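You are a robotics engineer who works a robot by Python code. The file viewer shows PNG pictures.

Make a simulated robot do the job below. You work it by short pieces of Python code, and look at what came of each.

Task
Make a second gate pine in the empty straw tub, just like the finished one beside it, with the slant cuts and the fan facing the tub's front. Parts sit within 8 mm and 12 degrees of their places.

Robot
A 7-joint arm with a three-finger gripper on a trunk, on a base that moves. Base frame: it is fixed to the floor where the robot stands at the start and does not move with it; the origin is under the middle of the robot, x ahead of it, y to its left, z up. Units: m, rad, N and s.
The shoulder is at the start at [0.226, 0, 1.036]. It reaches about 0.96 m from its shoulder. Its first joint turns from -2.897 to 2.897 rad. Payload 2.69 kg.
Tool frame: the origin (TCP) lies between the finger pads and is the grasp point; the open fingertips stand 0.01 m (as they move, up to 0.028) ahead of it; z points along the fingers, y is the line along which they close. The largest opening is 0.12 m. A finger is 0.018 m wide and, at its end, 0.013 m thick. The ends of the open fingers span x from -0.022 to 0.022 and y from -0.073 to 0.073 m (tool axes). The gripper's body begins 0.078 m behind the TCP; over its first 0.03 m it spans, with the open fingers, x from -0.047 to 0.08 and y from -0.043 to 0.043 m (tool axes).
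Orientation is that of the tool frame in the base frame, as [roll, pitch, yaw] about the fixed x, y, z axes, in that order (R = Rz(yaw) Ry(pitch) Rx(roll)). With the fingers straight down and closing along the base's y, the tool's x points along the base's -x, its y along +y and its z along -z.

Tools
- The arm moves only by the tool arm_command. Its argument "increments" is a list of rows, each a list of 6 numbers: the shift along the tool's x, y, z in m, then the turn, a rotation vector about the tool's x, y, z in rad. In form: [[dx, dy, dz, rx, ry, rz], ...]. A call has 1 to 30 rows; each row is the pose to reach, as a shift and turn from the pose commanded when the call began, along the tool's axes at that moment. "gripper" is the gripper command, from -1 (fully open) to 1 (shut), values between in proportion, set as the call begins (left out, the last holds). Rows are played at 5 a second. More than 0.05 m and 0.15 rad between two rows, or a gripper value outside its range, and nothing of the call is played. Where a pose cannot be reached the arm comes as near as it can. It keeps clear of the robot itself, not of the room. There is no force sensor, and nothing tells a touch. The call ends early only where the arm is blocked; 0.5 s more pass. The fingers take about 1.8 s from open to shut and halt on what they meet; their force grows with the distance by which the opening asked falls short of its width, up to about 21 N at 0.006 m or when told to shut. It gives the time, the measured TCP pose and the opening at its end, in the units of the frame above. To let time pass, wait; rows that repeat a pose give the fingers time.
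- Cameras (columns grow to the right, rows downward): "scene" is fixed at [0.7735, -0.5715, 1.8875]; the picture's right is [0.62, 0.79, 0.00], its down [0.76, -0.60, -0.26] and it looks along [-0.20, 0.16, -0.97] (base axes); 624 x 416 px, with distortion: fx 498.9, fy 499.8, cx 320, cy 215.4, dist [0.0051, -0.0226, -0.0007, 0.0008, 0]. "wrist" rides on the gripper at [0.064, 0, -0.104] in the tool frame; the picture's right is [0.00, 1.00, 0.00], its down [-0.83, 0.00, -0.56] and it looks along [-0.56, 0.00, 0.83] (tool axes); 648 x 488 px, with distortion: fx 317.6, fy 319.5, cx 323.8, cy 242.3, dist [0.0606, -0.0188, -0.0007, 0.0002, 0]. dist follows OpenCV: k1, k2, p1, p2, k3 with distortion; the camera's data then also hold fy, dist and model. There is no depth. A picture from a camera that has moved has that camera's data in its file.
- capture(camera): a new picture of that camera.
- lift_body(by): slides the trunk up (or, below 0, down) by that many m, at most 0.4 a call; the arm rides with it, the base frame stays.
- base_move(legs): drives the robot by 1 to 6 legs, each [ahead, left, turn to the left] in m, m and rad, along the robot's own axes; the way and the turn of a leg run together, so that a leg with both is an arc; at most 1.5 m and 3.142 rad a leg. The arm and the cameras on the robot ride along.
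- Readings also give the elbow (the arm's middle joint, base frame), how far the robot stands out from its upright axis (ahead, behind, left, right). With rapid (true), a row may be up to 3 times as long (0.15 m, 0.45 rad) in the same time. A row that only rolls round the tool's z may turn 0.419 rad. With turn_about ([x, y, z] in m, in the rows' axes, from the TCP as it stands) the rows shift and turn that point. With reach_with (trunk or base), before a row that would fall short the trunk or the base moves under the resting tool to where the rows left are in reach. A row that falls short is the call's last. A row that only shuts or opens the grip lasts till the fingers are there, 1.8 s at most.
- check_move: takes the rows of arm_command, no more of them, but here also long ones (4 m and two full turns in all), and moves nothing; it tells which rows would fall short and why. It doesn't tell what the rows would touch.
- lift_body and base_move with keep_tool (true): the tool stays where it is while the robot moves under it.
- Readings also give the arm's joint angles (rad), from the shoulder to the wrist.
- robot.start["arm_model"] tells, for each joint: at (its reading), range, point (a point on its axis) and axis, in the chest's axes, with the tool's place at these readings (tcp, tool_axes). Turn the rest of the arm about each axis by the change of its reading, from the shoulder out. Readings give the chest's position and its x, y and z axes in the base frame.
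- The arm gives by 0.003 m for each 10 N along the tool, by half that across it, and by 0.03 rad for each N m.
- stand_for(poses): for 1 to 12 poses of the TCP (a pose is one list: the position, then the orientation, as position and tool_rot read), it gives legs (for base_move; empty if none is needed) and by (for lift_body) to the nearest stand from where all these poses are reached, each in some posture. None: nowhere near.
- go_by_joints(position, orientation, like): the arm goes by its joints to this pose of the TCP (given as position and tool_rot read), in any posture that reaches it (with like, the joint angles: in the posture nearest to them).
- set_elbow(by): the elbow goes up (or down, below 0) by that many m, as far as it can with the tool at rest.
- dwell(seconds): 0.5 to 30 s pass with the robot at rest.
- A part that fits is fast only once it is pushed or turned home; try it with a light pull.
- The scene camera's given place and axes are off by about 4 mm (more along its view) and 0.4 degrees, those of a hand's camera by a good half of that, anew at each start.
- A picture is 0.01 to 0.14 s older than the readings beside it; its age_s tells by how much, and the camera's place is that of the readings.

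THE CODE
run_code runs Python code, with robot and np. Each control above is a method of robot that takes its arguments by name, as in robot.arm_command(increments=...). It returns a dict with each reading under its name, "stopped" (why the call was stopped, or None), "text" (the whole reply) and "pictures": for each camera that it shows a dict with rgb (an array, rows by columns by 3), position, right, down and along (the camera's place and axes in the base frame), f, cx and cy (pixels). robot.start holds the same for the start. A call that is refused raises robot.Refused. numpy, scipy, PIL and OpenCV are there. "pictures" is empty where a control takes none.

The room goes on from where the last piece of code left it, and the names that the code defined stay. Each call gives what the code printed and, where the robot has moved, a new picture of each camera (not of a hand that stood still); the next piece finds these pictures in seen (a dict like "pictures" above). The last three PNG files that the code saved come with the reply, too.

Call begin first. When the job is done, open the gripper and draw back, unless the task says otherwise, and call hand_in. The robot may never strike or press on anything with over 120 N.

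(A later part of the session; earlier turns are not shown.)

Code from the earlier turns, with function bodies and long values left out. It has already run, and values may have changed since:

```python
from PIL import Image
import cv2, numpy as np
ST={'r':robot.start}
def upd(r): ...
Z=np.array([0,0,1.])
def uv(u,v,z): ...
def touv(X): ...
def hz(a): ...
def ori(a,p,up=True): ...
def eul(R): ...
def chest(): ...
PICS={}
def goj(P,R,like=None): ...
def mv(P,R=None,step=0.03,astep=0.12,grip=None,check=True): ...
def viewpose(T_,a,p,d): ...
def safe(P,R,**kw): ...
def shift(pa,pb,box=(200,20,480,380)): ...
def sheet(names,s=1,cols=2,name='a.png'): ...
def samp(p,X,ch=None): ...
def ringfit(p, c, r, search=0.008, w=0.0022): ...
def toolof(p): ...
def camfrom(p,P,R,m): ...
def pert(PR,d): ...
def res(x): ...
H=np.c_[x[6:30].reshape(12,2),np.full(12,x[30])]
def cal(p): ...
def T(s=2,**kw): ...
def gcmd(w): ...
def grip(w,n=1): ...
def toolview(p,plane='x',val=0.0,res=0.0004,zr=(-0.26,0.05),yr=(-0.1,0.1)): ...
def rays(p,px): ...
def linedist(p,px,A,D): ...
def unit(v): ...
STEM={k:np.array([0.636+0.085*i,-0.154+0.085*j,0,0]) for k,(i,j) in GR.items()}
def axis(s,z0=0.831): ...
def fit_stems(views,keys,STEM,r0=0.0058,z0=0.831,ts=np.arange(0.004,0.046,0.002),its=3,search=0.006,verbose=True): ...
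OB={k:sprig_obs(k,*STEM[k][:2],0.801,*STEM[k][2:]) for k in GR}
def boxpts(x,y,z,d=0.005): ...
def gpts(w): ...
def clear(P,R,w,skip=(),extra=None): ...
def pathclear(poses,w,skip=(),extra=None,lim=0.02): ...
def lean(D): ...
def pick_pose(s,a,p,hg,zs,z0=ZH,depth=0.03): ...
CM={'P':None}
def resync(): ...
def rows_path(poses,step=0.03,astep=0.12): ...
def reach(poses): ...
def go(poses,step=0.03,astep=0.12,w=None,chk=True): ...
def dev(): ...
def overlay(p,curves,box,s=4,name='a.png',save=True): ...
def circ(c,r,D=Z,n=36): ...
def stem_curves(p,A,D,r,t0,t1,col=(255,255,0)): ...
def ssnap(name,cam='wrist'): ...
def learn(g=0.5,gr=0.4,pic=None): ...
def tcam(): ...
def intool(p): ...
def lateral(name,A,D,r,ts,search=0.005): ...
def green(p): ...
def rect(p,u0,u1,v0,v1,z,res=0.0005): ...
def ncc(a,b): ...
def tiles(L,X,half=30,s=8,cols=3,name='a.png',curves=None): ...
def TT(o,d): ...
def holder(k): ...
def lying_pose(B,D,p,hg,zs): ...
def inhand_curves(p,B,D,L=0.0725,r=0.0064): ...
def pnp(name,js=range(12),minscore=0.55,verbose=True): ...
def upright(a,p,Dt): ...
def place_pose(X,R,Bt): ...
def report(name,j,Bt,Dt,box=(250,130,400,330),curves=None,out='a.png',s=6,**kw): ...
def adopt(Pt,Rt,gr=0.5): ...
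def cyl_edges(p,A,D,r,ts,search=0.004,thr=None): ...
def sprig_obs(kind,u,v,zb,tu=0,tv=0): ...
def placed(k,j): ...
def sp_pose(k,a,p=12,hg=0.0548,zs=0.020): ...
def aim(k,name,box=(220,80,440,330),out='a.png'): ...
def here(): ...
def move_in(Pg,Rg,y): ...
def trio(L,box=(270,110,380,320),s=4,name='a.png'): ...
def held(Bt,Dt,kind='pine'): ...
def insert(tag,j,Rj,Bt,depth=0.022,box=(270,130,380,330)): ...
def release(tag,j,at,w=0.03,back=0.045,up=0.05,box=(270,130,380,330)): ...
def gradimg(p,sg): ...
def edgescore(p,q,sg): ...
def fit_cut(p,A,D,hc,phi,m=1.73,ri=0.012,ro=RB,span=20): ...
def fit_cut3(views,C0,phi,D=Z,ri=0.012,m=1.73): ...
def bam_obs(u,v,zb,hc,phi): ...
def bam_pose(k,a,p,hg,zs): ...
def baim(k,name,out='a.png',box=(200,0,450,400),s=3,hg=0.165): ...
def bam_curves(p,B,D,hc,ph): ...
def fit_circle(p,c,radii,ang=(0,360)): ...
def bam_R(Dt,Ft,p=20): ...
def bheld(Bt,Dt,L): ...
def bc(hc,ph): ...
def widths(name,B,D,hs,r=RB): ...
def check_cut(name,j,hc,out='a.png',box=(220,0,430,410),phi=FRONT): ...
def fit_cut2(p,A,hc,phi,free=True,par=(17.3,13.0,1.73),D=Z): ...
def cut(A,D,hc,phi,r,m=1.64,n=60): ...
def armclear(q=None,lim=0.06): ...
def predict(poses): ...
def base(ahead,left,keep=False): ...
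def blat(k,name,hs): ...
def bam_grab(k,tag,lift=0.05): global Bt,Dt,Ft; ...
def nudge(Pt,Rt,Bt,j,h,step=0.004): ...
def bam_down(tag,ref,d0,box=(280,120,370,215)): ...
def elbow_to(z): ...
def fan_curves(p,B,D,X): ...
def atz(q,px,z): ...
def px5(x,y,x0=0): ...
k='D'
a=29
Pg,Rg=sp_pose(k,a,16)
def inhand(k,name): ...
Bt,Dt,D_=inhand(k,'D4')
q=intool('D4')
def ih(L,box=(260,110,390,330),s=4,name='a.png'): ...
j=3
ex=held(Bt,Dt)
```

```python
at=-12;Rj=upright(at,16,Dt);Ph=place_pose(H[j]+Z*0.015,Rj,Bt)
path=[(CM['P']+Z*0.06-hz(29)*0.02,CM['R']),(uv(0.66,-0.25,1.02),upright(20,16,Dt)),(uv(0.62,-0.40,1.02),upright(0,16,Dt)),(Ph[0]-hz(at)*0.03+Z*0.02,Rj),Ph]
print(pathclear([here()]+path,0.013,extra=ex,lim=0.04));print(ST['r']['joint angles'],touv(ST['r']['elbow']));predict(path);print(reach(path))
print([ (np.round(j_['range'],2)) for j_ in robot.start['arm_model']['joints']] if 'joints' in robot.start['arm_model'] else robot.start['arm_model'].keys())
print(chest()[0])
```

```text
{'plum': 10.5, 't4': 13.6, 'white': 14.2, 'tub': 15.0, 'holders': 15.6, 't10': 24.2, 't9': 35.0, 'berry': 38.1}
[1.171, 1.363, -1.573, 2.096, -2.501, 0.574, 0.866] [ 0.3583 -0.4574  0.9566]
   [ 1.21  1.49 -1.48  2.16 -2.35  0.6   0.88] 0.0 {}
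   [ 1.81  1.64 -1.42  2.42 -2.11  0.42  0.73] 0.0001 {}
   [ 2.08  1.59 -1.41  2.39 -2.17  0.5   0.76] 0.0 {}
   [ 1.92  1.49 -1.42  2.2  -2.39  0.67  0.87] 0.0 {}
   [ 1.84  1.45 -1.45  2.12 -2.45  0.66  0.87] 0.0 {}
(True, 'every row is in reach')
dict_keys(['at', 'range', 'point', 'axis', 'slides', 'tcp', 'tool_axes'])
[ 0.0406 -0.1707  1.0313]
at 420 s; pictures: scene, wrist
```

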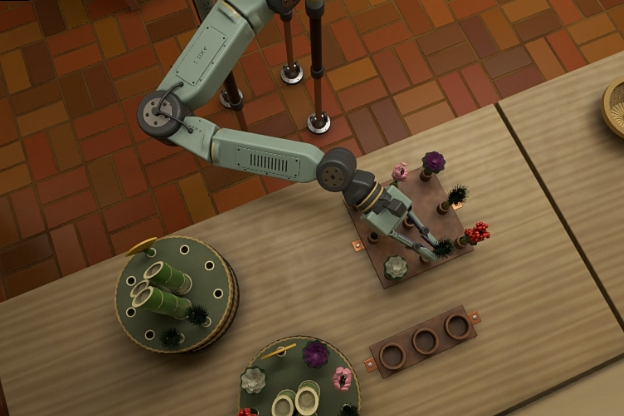

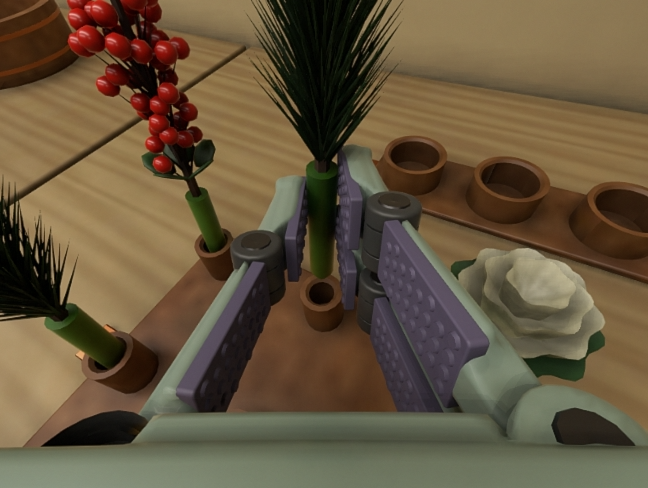

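```python
go(path[:1],step=0.012,astep=0.05)
go(path[1:3],step=0.018,astep=0.06);ssnap('D7');print(dev(),ST['r']['opening'],armclear());ih(['D6','D7'])
```

```text
('dev mm', array([ 0.5217, -2.5125,  1.7   ]), array([-0.0001, -0.0052,  0.0032]), [2.079, 1.581, -1.419, 2.389, -2.169, 0.487, 0.749]) 0.0132 {}
at 427 s; pictures: scene, wrist, a.png
```

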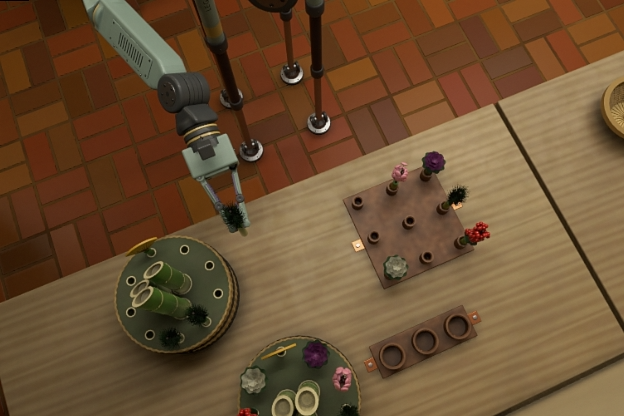

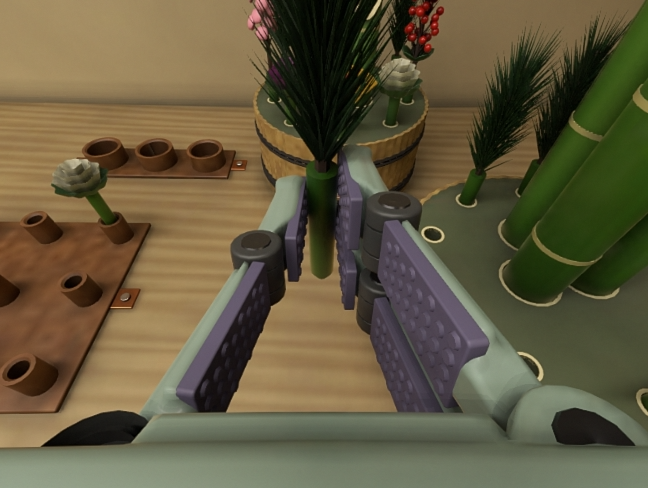

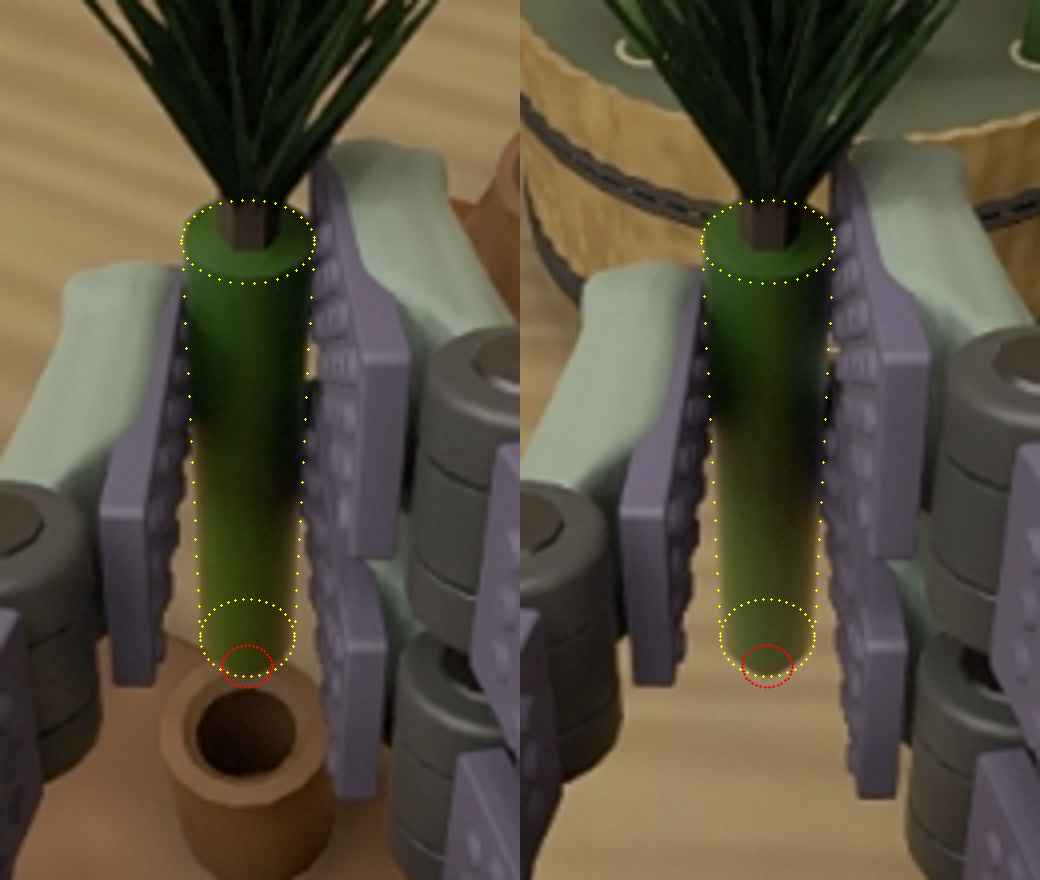

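```python
learn(pic='D7')
go(path[3:4],step=0.015,astep=0.06);go(Ph,step=0.008);ssnap('D8');print(dev(),armclear())
Pt,Rt=report('D8',j,Bt,Dt,s=5)
print([n for n in PICS if n[0] in 'AB'])
```

```text
('dev mm', array([ 0.0981, -0.6726, -1.7808]), array([-0.0021, -0.0001, -0.0001]), [1.84, 1.431, -1.449, 2.121, -2.452, 0.663, 0.848]) {}
pnp [2, 3] d [ 0.6956 -0.2383  0.0902] [-0.0002 -0.0003 -0.0001] rms px 0.006024435699041531
tip-hole mm [ 0.6969 -0.2333 13.4418] tilt [0.     0.0022]
['A0', 'A0b', 'A1', 'A2', 'A3', 'A4', 'As', 'A5', 'A6', 'A7', 'A8', 'A9', 'A10', 'A11', 'A12', 'A13', 'A14', 'B1', 'B2', 'B3', 'B4', 'B5', 'B6', 'Bi1', 'Bi2', 'Bi3', 'Bi4']
at 431 s; pictures: scene, wrist, a.png
```

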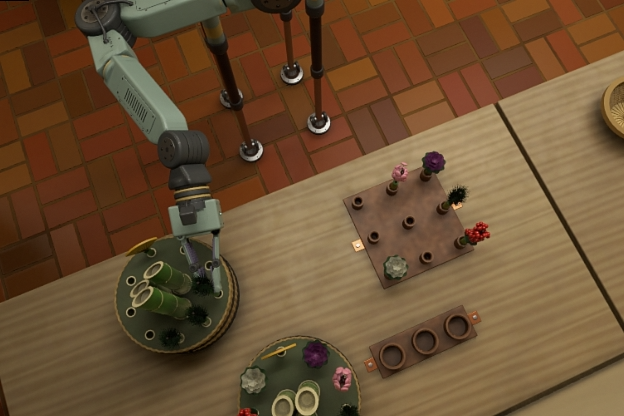

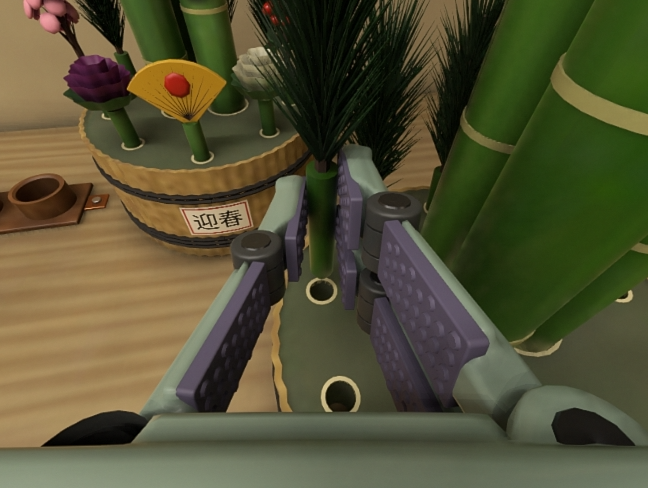

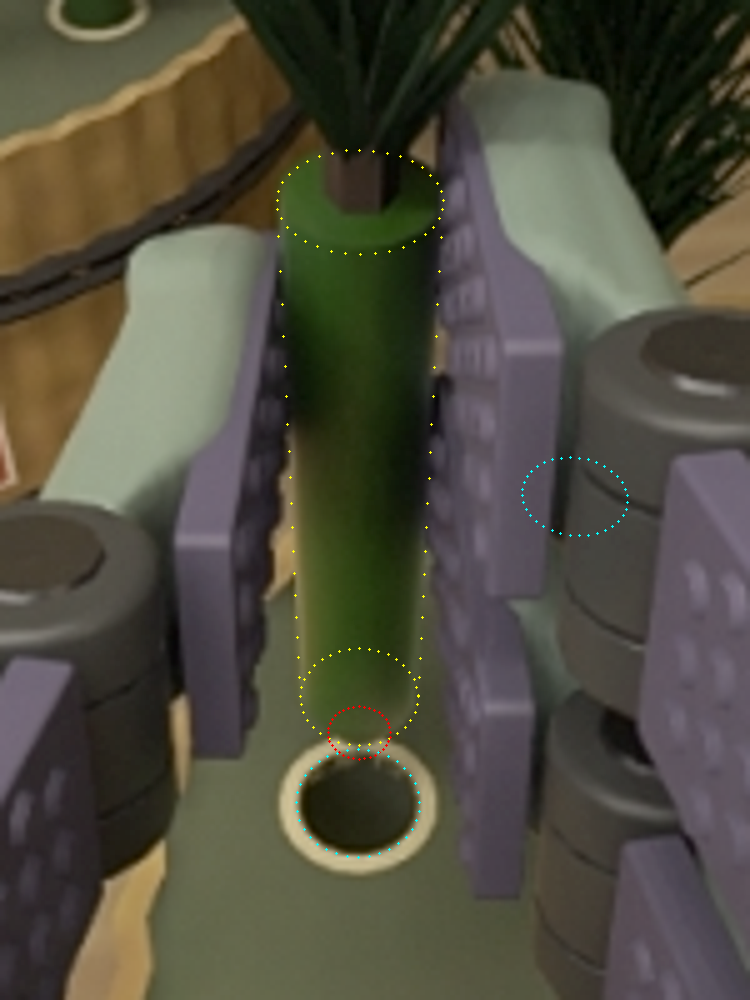

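```python
Bt2=Bt+np.array([0,0,0.0005])
insert('D',j,Rj,Bt2);ih(['D8','Di1','Di2'])
```

```text
('dev mm', array([ 0.7998, -0.0895,  0.783 ]), array([-0.0021, -0.0001, -0.0001]), [1.854, 1.358, -1.513, 2.122, -2.548, 0.639, 0.852]) 0.0132
at 435 s; pictures: scene, wrist, a.png
```

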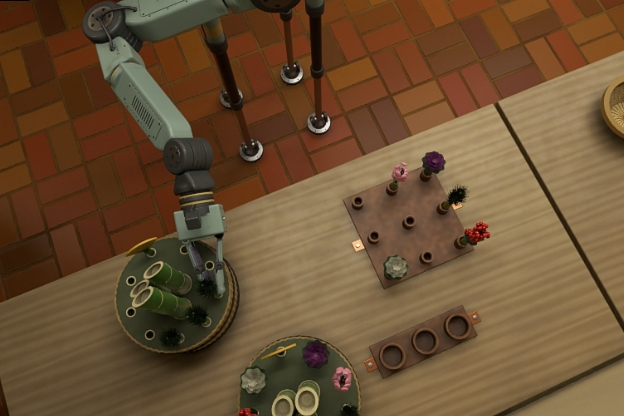

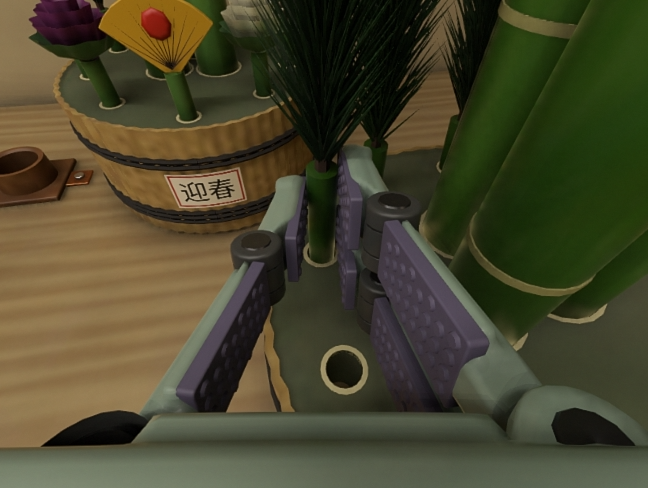

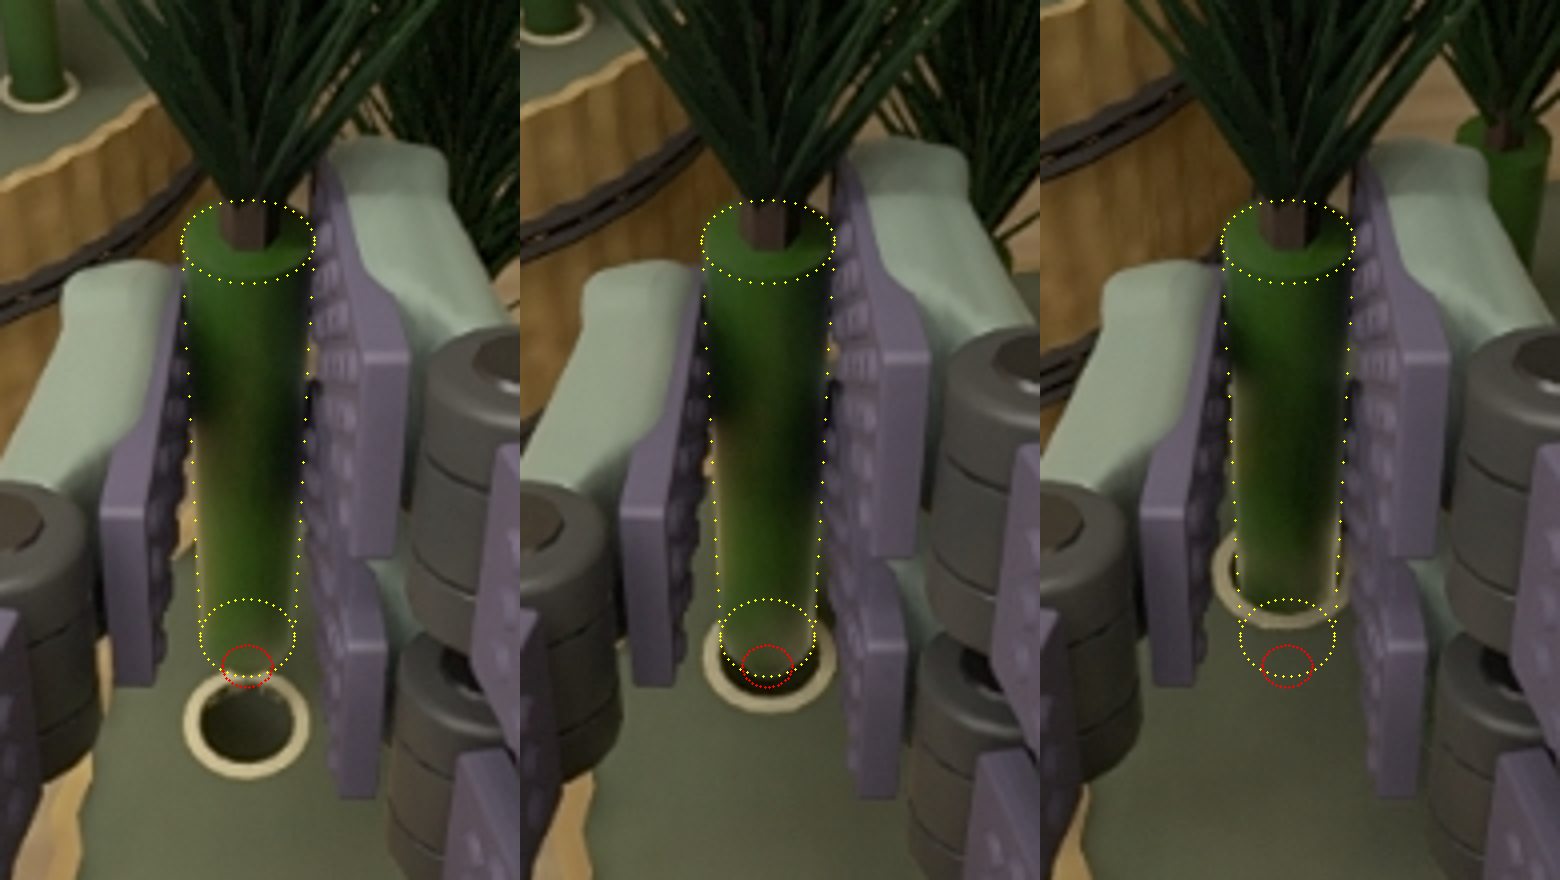

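```python
release('D',j,at);placed('D',3)
```

```text
pnp [2, 3, 7] d [ 0.7221 -0.9439 -0.8287] [ 0.0003 -0.0003  0.0001] rms px 0.0348598722532173
at 439 s; pictures: scene, wrist, a.png, b.png
```

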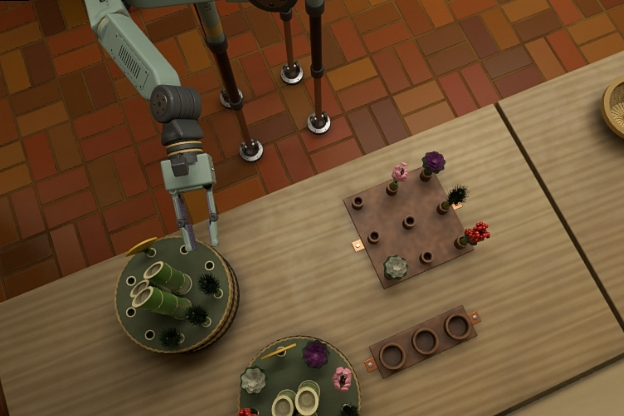

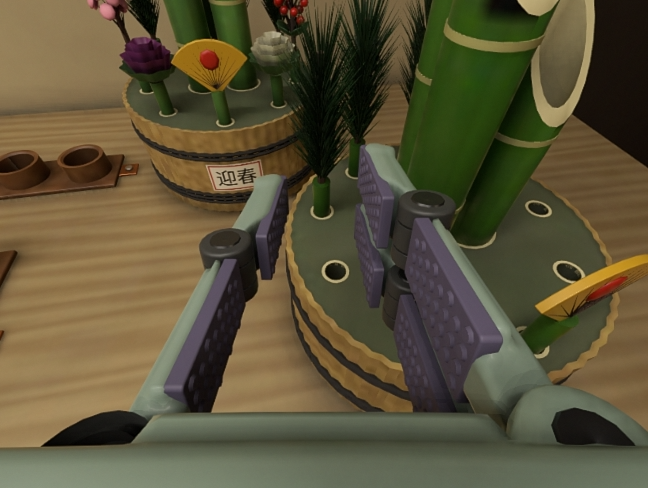

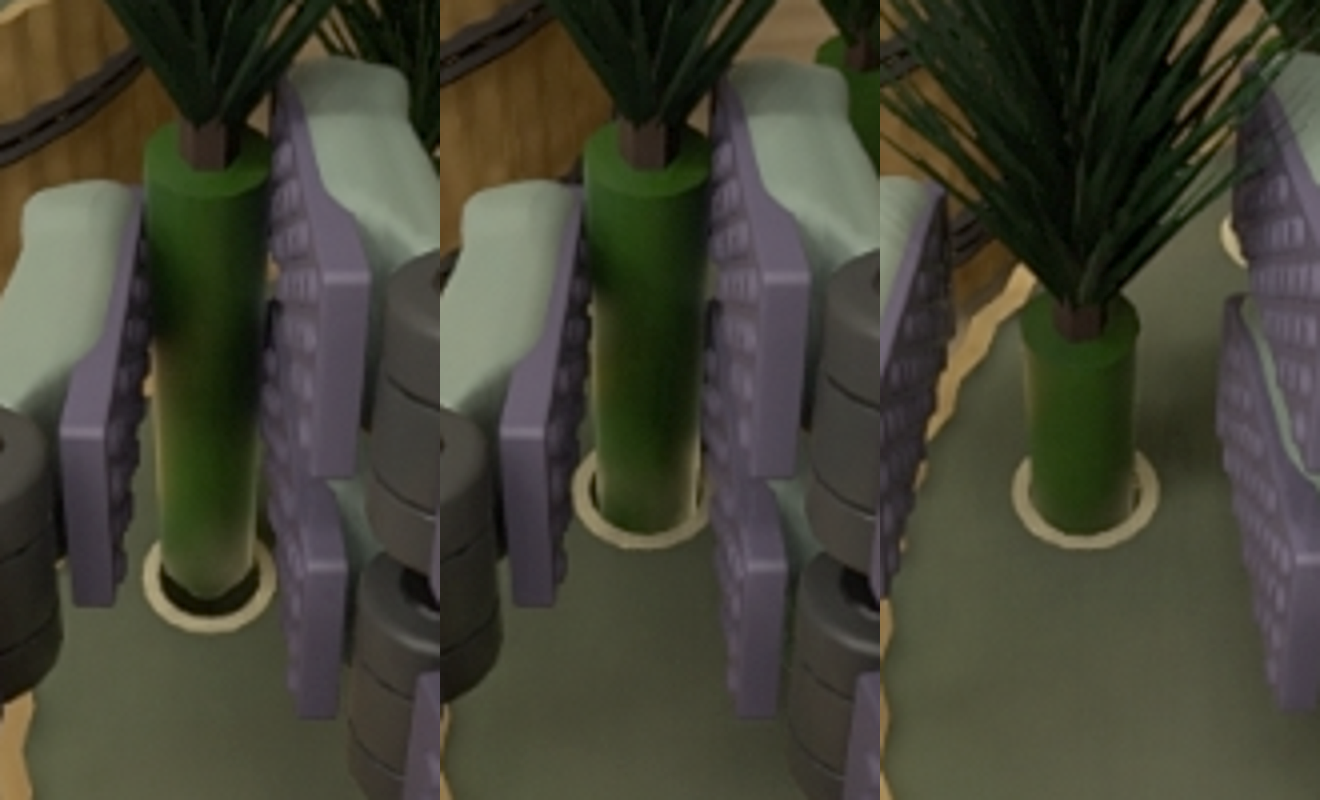

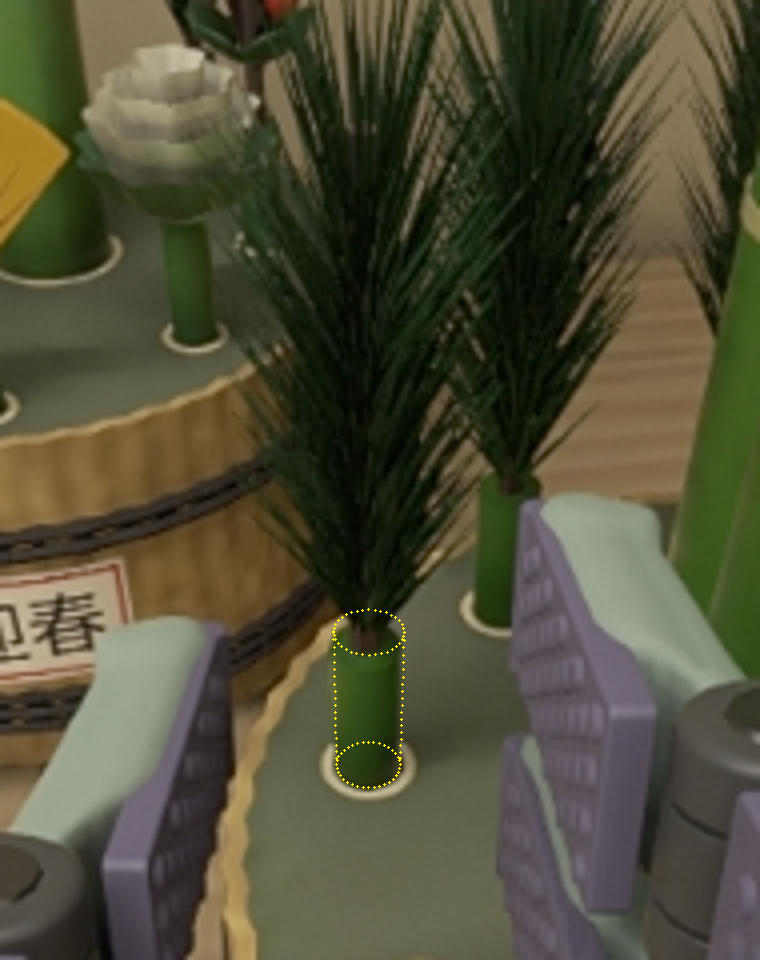

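```python
k='plum'
for a in (20,30,40,50):
    Pg,Rg=sp_pose(k,a,16);Pa=Pg-hz(a)*0.035
    pp=[(uv(0.56,-0.36,1.02),ori(10,16)),(Pa-hz(a)*0.03+Z*0.08,Rg),(Pa,Rg),(Pg,Rg)]
    print(a,pathclear([here()]+pp,0.03,skip=(k,),lim=0.04));predict(pp);print(reach(pp))
print(robot.start['arm_model']['range'])
```

```text
20 {'holders': 2.3, 'purple': 33.0, 'table': 33.9, 't10': 34.6}
   [ 2.29  1.7  -1.45  2.5  -1.59  0.26  0.21] 0.0006 {}
   [ 1.68  1.39 -1.53  2.55 -1.96  0.59  0.53] 0.411 {}
   [ 1.85  0.86 -1.97  2.55 -2.6   0.66  0.41] 0.2497 {}
   [ 1.71  0.7  -1.87  2.55 -2.73  0.9   0.45] 0.1372 {}
(False, 'would fall short: row 2, 3, 4, 5 (row 2: joint 4 at its end (1 is at the shoulder); short by 0.103 m and 0.07 rad; the last pose is in reach with the trunk moved by -0.25 m; with reach_with the robot looks for a place from which the rows are in reach)')
30 {'holders': 2.4, 'purple': 33.4, 'table': 33.8, 't10': 34.6}
   [ 2.29  1.7  -1.45  2.5  -1.59  0.26  0.21] 0.0006 {}
   [ 1.78  1.41 -1.61  2.55 -1.77  0.43  0.23] 0.2538 {}
   [ 1.83  1.   -1.9   2.55 -2.33  0.58  0.28] 0.1216 {}
   [ 1.72  0.85 -1.83  2.55 -2.5   0.78  0.37] 0.0362 {}
(False, 'would fall short: row 2, 3, 4, 5 (row 2: joint 4 at its end (1 is at the shoulder); short by 0.089 m and 0.105 rad; the last pose is in reach with the trunk moved by -0.25 m; with reach_with the robot looks for a place from which the rows are in reach)')
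40 {'holders': 2.4, 'table': 33.7, 't10': 34.6, 'purple': 35.0}
   [ 2.29  1.7  -1.45  2.5  -1.59  0.26  0.21] 0.0006 {}
   [ 1.82  1.45 -1.64  2.55 -1.55  0.35 -0.04] 0.0859 {}
   [ 1.81  1.14 -1.86  2.53 -2.1   0.48  0.14] 0.0 {}
   [ 1.69  1.05 -1.8   2.48 -2.2   0.56  0.22] 0.0 {}
(False, 'would fall short: row 2, 3, 4, 5 (row 2: joint 4 at its end (1 is at the shoulder); short by 0.06 m and 0.122 rad; another posture of the arm reaches the last pose; with reach_with the robot looks for a place from which the rows are in reach)')
50 {'holders': 2.5, 'table': 33.8, 't10': 34.6, 'purple': 37.7}
   [ 2.29  1.7  -1.45  2.5  -1.59  0.26  0.21] 0.0006 {}
   [ 1.82  1.32 -1.59  2.47 -1.25  0.52 -0.42] 0.0001 {}
   [ 1.75  1.24 -1.82  2.39 -1.43  0.41 -0.48] 0.0 {}
   [ 1.62  1.25 -1.81  2.36 -1.63  0.36 -0.25] 0.0001 {}
(True, 'every row is in reach')
[[-2.86234, 2.86234], [-1.15192, 2.16421], [-2.56563, 2.56563], [0.03491, 2.56563], [-2.86234, 2.86234], [-2.00713, 2.00713], [-3.00197, 3.00197]]
at 439 s; pictures: scene, wrist
```

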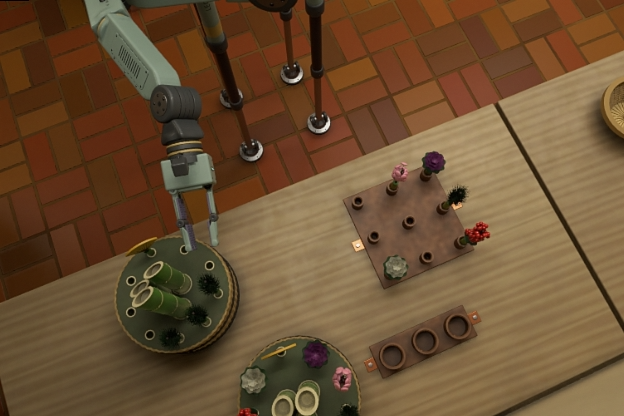

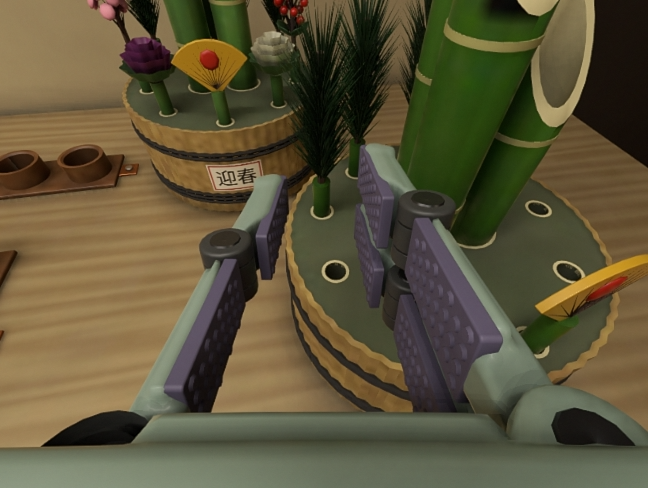

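```python
print(pathclear([here(),(CM['P']-hz(0)*0.13,CM['R'])],0.03,lim=0.05))
base(-0.13,0.0)
for a in (25,30,35,40):
    Pg,Rg=sp_pose(k,a,16);Pa=Pg-hz(a)*0.035
    pp=[(uv(0.50,-0.32,1.02),ori(10,16)),(Pa-hz(a)*0.03+Z*0.08,Rg),(Pa,Rg),(Pg,Rg)]
    print(a,pathclear([here()]+pp,0.03,skip=(k,),lim=0.04));predict(pp);print(reach(pp))
```

```text
{'t10': 34.6, 't3': 46.0, 't0': 48.0}
base [-0.1716 -0.1594  0.    ] -0.245 tcp [ 0.4904 -0.4749  0.999 ] [2.072, 1.456, -1.442, 2.332, -2.384, 0.651, 0.843] [-0.0831 -0.4848  1.0015]
25 {'holders': 2.4, 'purple': 33.0, 'table': 33.8}
   [ 1.99  1.6  -1.42  2.46 -2.16  0.47  0.75] 0.0 {}
   [ 1.41  1.32 -1.55  2.44 -2.56  0.76  0.95] 0.0 {}
   [ 1.38  1.15 -1.72  2.32 -2.77  0.69  0.91] 0.0 {}
   [ 1.27  1.15 -1.67  2.23 -2.77  0.69  0.91] 0.0 {}
(True, 'every row is in reach')
30 {'holders': 2.4, 'purple': 33.4, 'table': 33.8}
   [ 1.99  1.6  -1.42  2.46 -2.16  0.47  0.75] 0.0 {}
   [ 1.45  1.37 -1.57  2.39 -2.42  0.59  0.84] 0.0 {}
   [ 1.4   1.2  -1.72  2.28 -2.62  0.55  0.78] 0.0 {}
   [ 1.29  1.18 -1.68  2.19 -2.63  0.57  0.8 ] 0.0 {}
(True, 'every row is in reach')
35 {'holders': 2.4, 'table': 33.8, 'purple': 34.0}
   [ 1.99  1.6  -1.42  2.46 -2.16  0.47  0.75] 0.0 {}
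   [ 1.47  1.47 -1.6   2.33 -2.26  0.41  0.71] 0.0 {}
   [ 1.4   1.27 -1.74  2.22 -2.45  0.4   0.66] 0.0 {}
   [ 1.3   1.25 -1.7   2.15 -2.47  0.43  0.67] 0.0 {}
(True, 'every row is in reach')
40 {'holders': 2.4, 'table': 33.7, 'purple': 35.0}
   [ 1.99  1.6  -1.42  2.46 -2.16  0.47  0.75] 0.0 {}
   [ 1.47  1.66 -1.69  2.26 -2.08  0.16  0.6 ] 0.0001 {}
   [ 1.39  1.41 -1.79  2.16 -2.26  0.22  0.54] 0.0 {}
   [ 1.29  1.36 -1.74  2.09 -2.29  0.27  0.56] 0.0 {}
(True, 'every row is in reach')
at 441 s; pictures: scene, wrist
```

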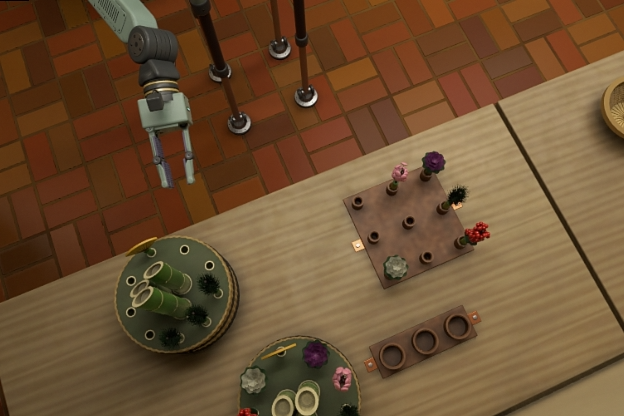

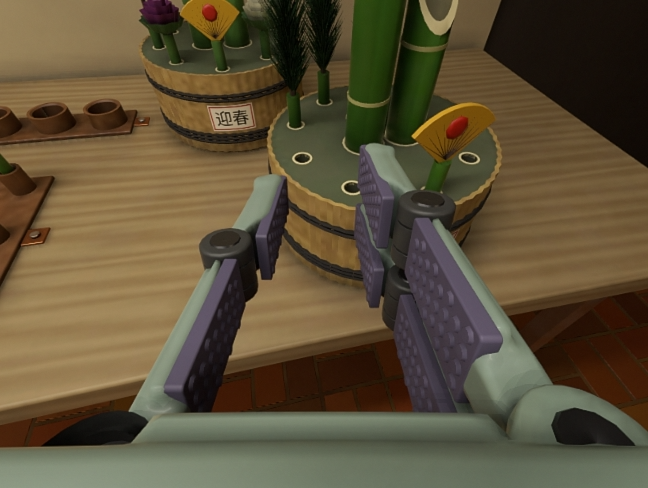

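```python
a=31;Pg,Rg=sp_pose(k,a,16);Pa=Pg-hz(a)*0.035
pp=[(uv(0.50,-0.32,1.02),ori(10,16)),(Pa-hz(a)*0.03+Z*0.08,Rg)]
go(pp,step=0.03);ssnap('P0');learn(pic='P0');print(dev())
go((Pa+Z*0.003,Rg),step=0.015);ssnap('P1');print(dev(),armclear());learn(pic='P1');y=aim(k,'P1',box=(220,60,440,300));print(y)
```

```text
('dev mm', array([-0.1837,  1.1081,  1.7359]), array([0.0023, 0.0035, 0.0032]), [1.456, 1.389, -1.564, 2.382, -2.379, 0.565, 0.81])
('dev mm', array([ 0.7756,  2.0183, -2.0641]), array([0.0026, 0.0005, 0.0002]), [1.395, 1.208, -1.71, 2.269, -2.574, 0.534, 0.756]) {}
stem in tool [0.0076 0.0014 0.0532] [ 0.9604 -0.0025 -0.2785] measured y (np.float64(1.01), np.float64(-0.023), 25)
0.0010054371175768394
at 448 s; pictures: scene, wrist, a.png
```

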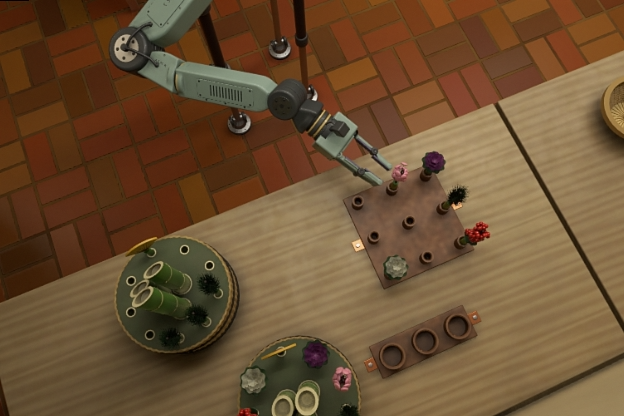

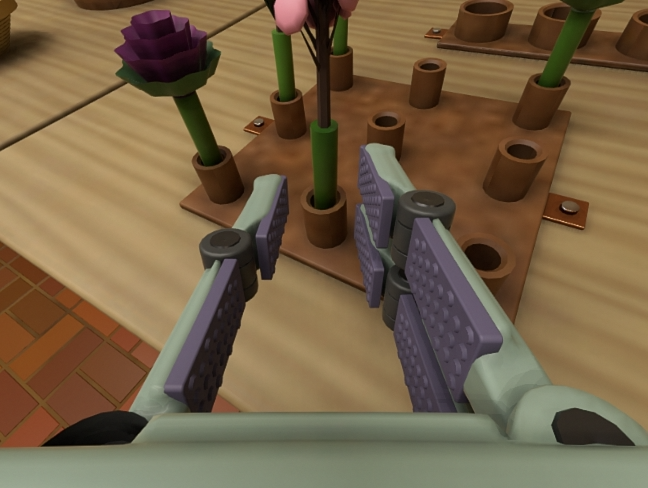

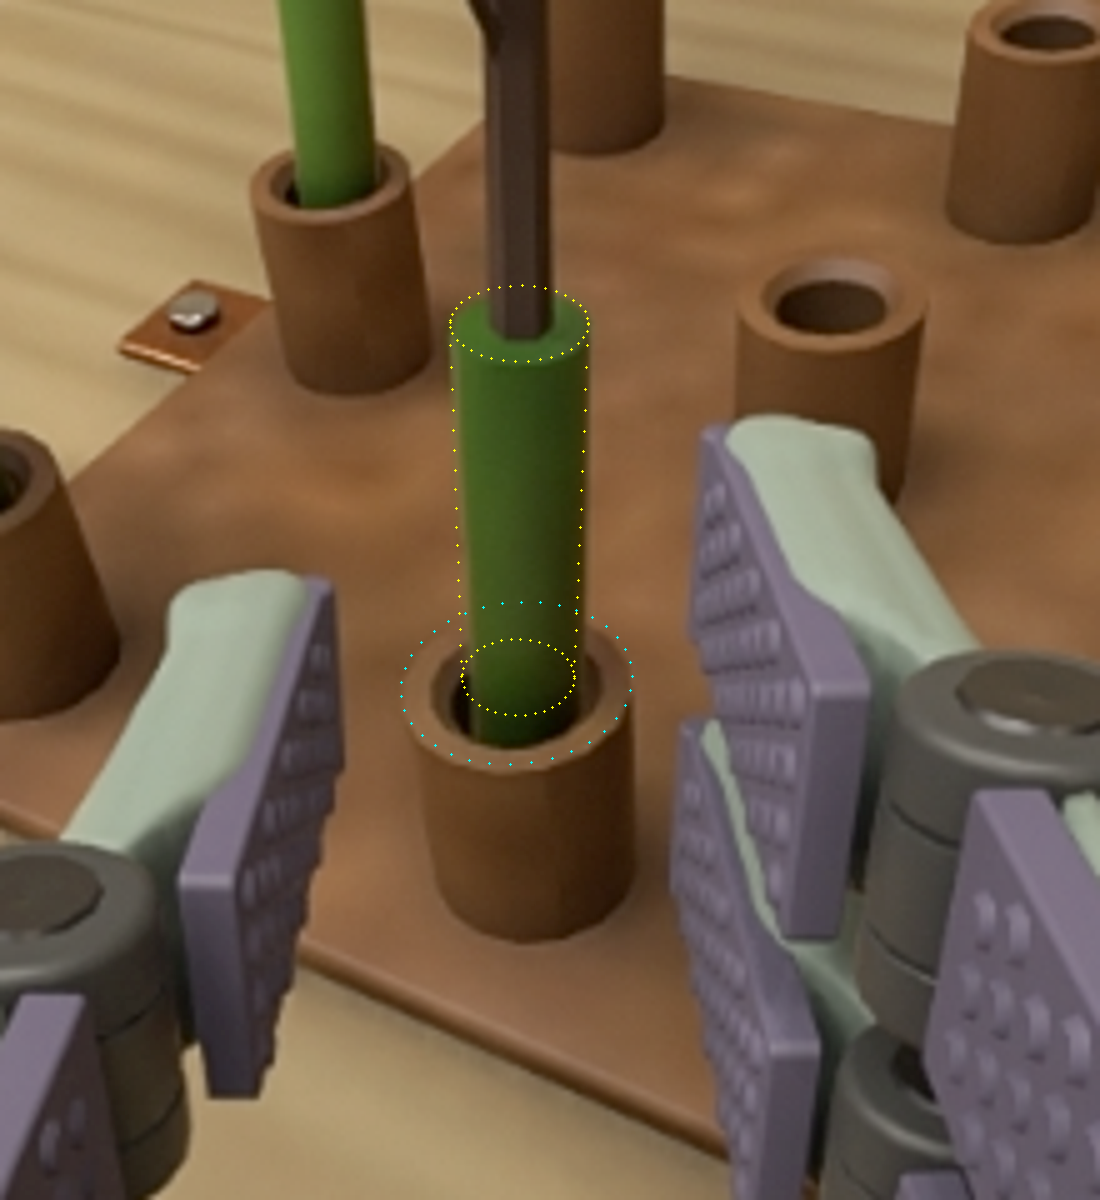

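```python
move_in(Pg,Rg,y);ssnap('P2');print(dev());y2=aim(k,'P2',box=(240,100,410,340));print(y2)
print(touv(toolof(PICS['P2'])[0]-Pg)*1000)
```

```text
('dev mm', array([0.6752, 0.8224, 2.1548]), array([0.002 , 0.0055, 0.0023]), [1.285, 1.197, -1.67, 2.18, -2.587, 0.546, 0.771])
stem in tool [-0.003   0.0007  0.0201] [ 0.9602 -0.0034 -0.2793] measured y (np.float64(-0.38), np.float64(-0.011), 19)
-0.0003846633951681361
[0.4235 0.8161 2.4017]
at 449 s; pictures: scene, wrist, a.png
```

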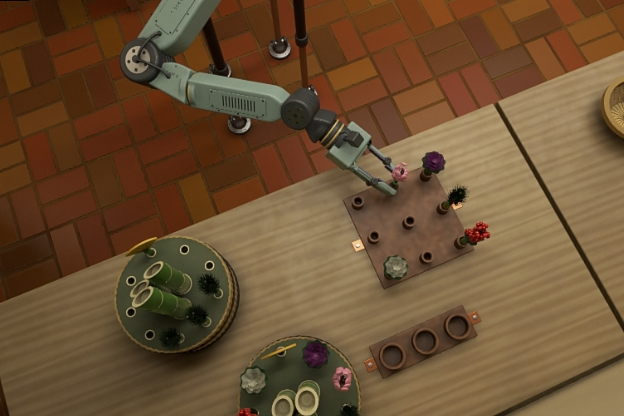

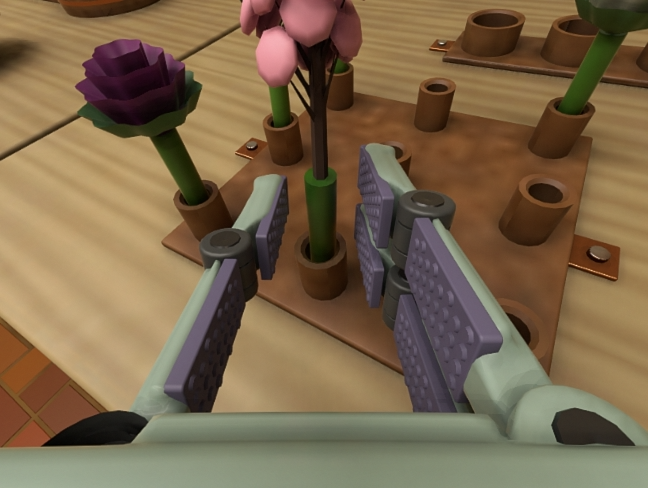

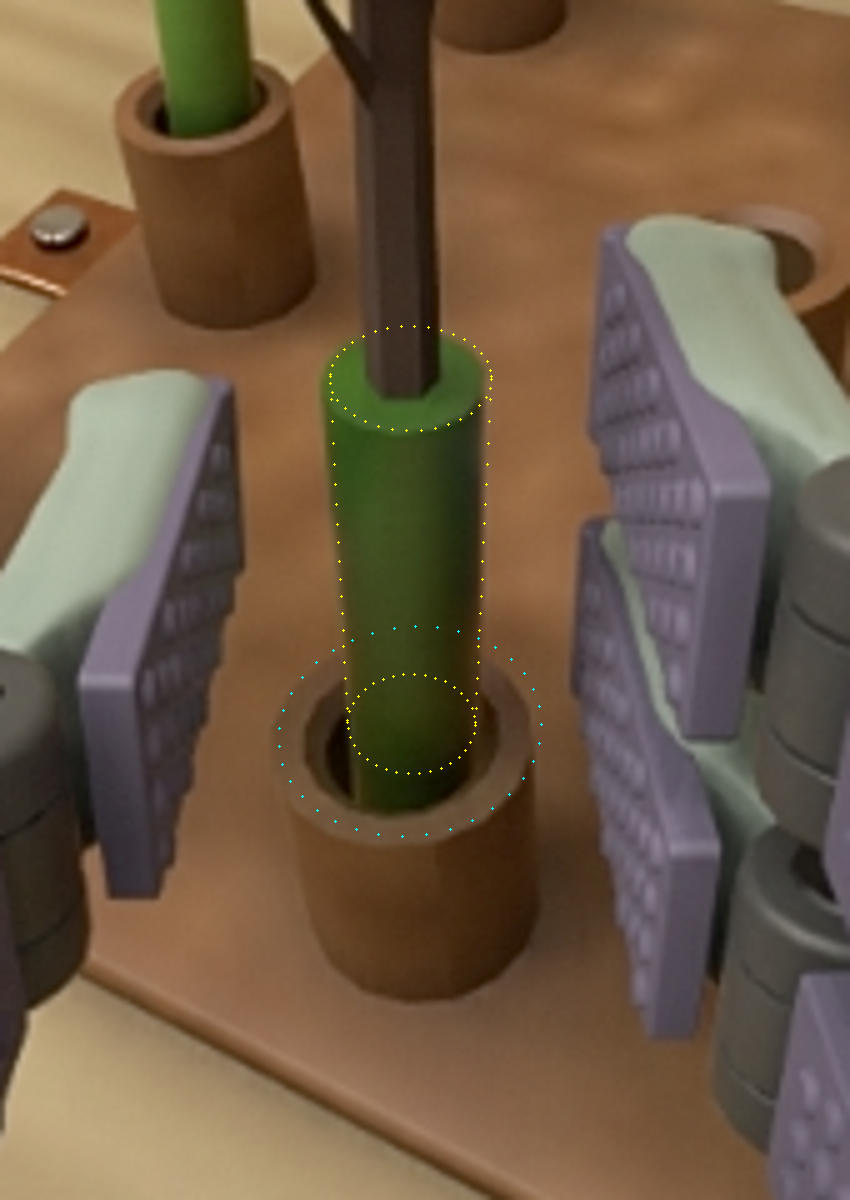

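```python
go((CM['P']-Z*0.0025-hz(a)*0.0007,CM['R']));ssnap('P3')
grip(0.0);ssnap('P4');print(ST['r']['opening'],dev());print(touv(toolof(PICS['P4'])[0]-Pg)*1000)
Bt,Dt,D_=inhand(k,'P4');print(Bt,Dt)
go((CM['P']+D_*0.012,CM['R']),step=0.004);upd(robot.dwell(seconds=1.0));ssnap('P5');print(ST['r']['opening'])
ih(['P3','P4','P5'])
```

```text
0.0131 ('dev mm', array([ 1.4185, -0.1245,  1.4548]), array([-0.0031, -0.0016,  0.0001]), [1.292, 1.189, -1.677, 2.18, -2.599, 0.541, 0.766])
[ 0.7423 -0.1514 -0.2823]
[-0.0527  0.0006  0.0344] [ 0.962   0.     -0.2729]
0.0131
at 454 s; pictures: scene, wrist, a.png
```

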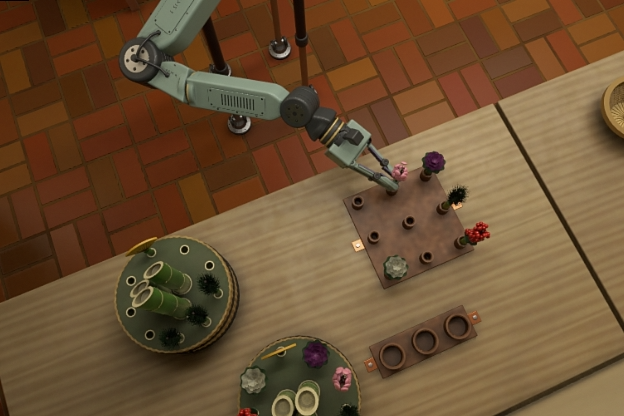

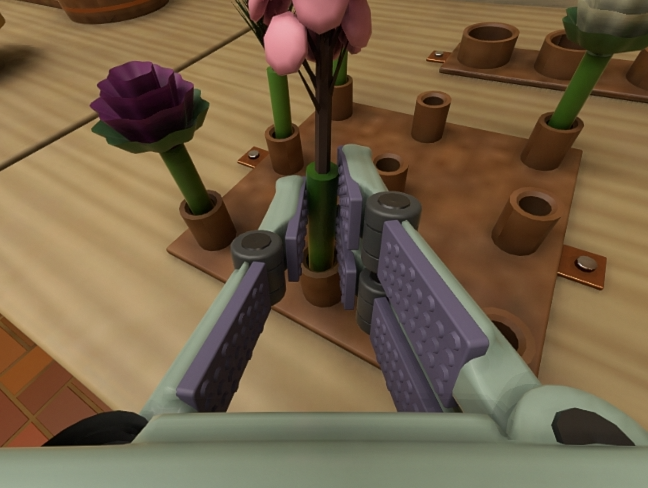

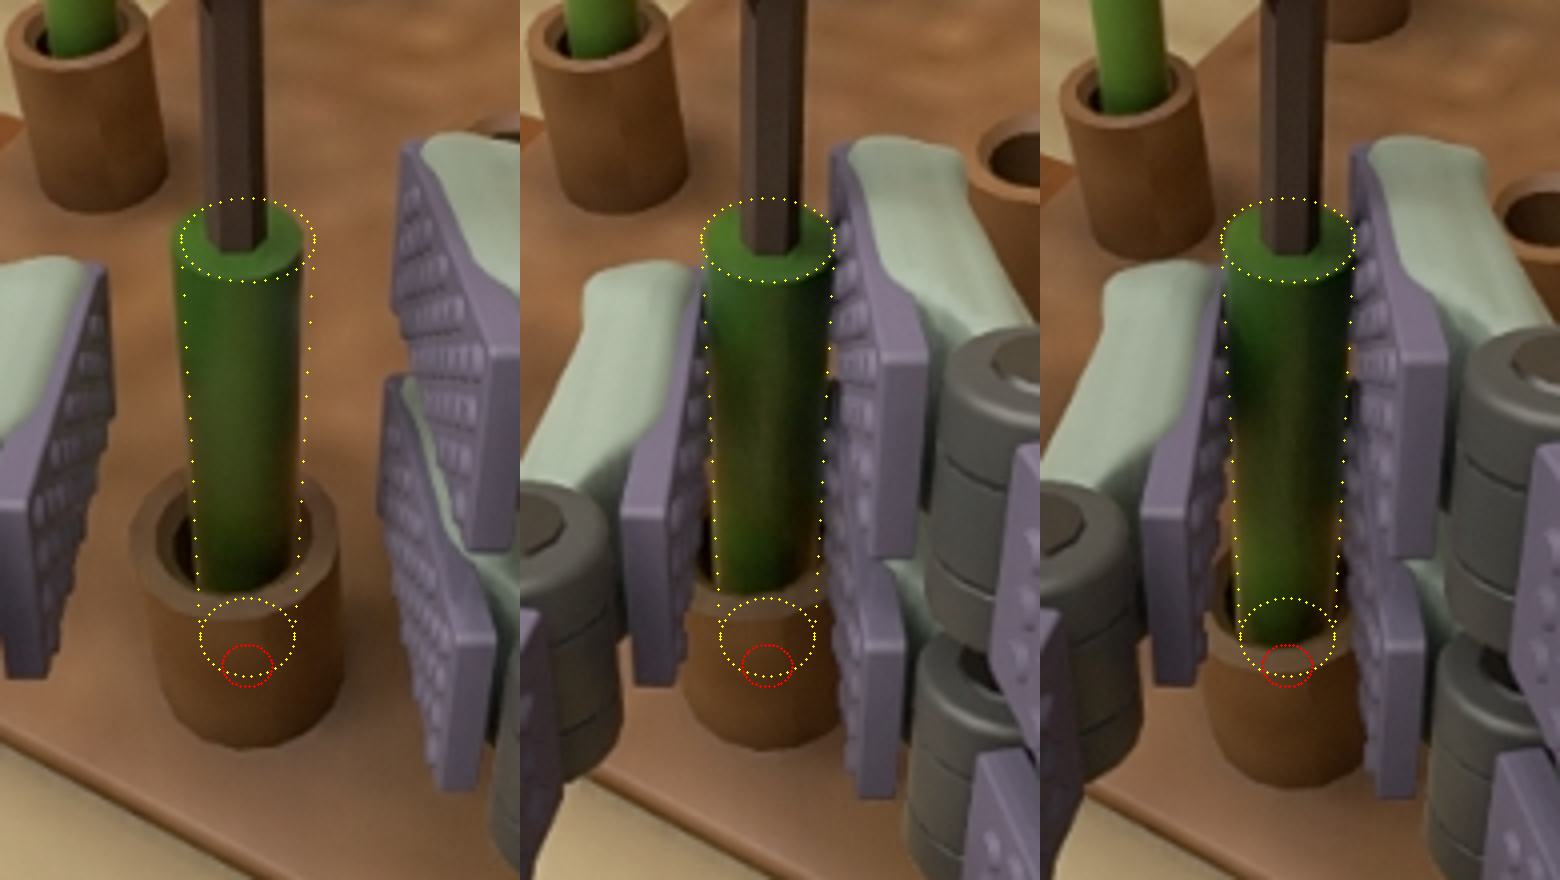

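```python
go((CM['P']+D_*0.035,CM['R']),step=0.006);upd(robot.dwell(seconds=1.0));ssnap('P6');print(ST['r']['opening'])
ih(['P5','P6']);OB.pop('plum')
j=2;ex=held(Bt,Dt)
for at in (-30,-20,-15,-10,0):
    Rj=upright(at,16,Dt)
    P1=place_pose(H[j]+Z*0.03,Rj,Bt);P2=place_pose(H[j]-Z*0.022,Rj,Bt)
    print(at,pathclear([(P1[0]-hz(at)*0.1+Z*0.02,Rj),P1,P2,(P2[0]-hz(at)*0.045+Z*0.003,Rj),(P2[0]-hz(at)*0.08+Z*0.05,Rj)],0.03,lim=0.03))
at=-14;Rj=upright(at,16,Dt);Ph=place_pose(H[j]+Z*0.015,Rj,Bt)
path=[(CM['P']+Z*0.06-hz(31)*0.03,CM['R']),(uv(0.57,-0.25,1.02),upright(18,16,Dt)),(uv(0.56,-0.40,1.02),upright(0,16,Dt)),(Ph[0]-hz(at)*0.03+Z*0.02,Rj),Ph]
print(pathclear([here()]+path,0.013,extra=ex,lim=0.04));print(ST['r']['joint angles'],touv(ST['r']['elbow']));predict(path+[place_pose(H[j]-Z*0.022,Rj,Bt)]);print(reach(path))
```

```text
0.0131
-30 {'tub': 9.3, 't10': 16.4, 't3': 19.1}
-20 {'tub': 9.3, 't10': 14.6, 't3': 22.9}
-15 {'tub': 9.3, 't10': 14.4, 't3': 24.3}
-10 {'tub': 9.3, 't10': 14.7, 't3': 25.8}
0 {'tub': 9.3, 't10': 16.5, 't3': 23.3, 't0': 24.5}
{'holders': 14.0, 't3': 14.4, 'tub': 15.0, 't10': 22.3}
[1.269, 1.283, -1.59, 2.206, -2.499, 0.579, 0.792] [ 0.194  -0.4712  0.9373]
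   [ 1.34  1.41 -1.49  2.29 -2.34  0.6   0.81] 0.0 {}
   [ 1.68  1.53 -1.41  2.34 -2.2   0.55  0.74] 0.0 {}
   [ 1.84  1.5  -1.4   2.24 -2.26  0.61  0.76] 0.0 {}
   [ 1.69  1.42 -1.39  2.05 -2.51  0.78  0.9 ] 0.0 {}
   [ 1.62  1.39 -1.42  1.95 -2.55  0.74  0.89] 0.0 {}
   [ 1.63  1.31 -1.46  1.95 -2.64  0.72  0.89] 0.0 {}
(True, 'every row is in reach')
at 457 s; pictures: scene, wrist, a.png
```

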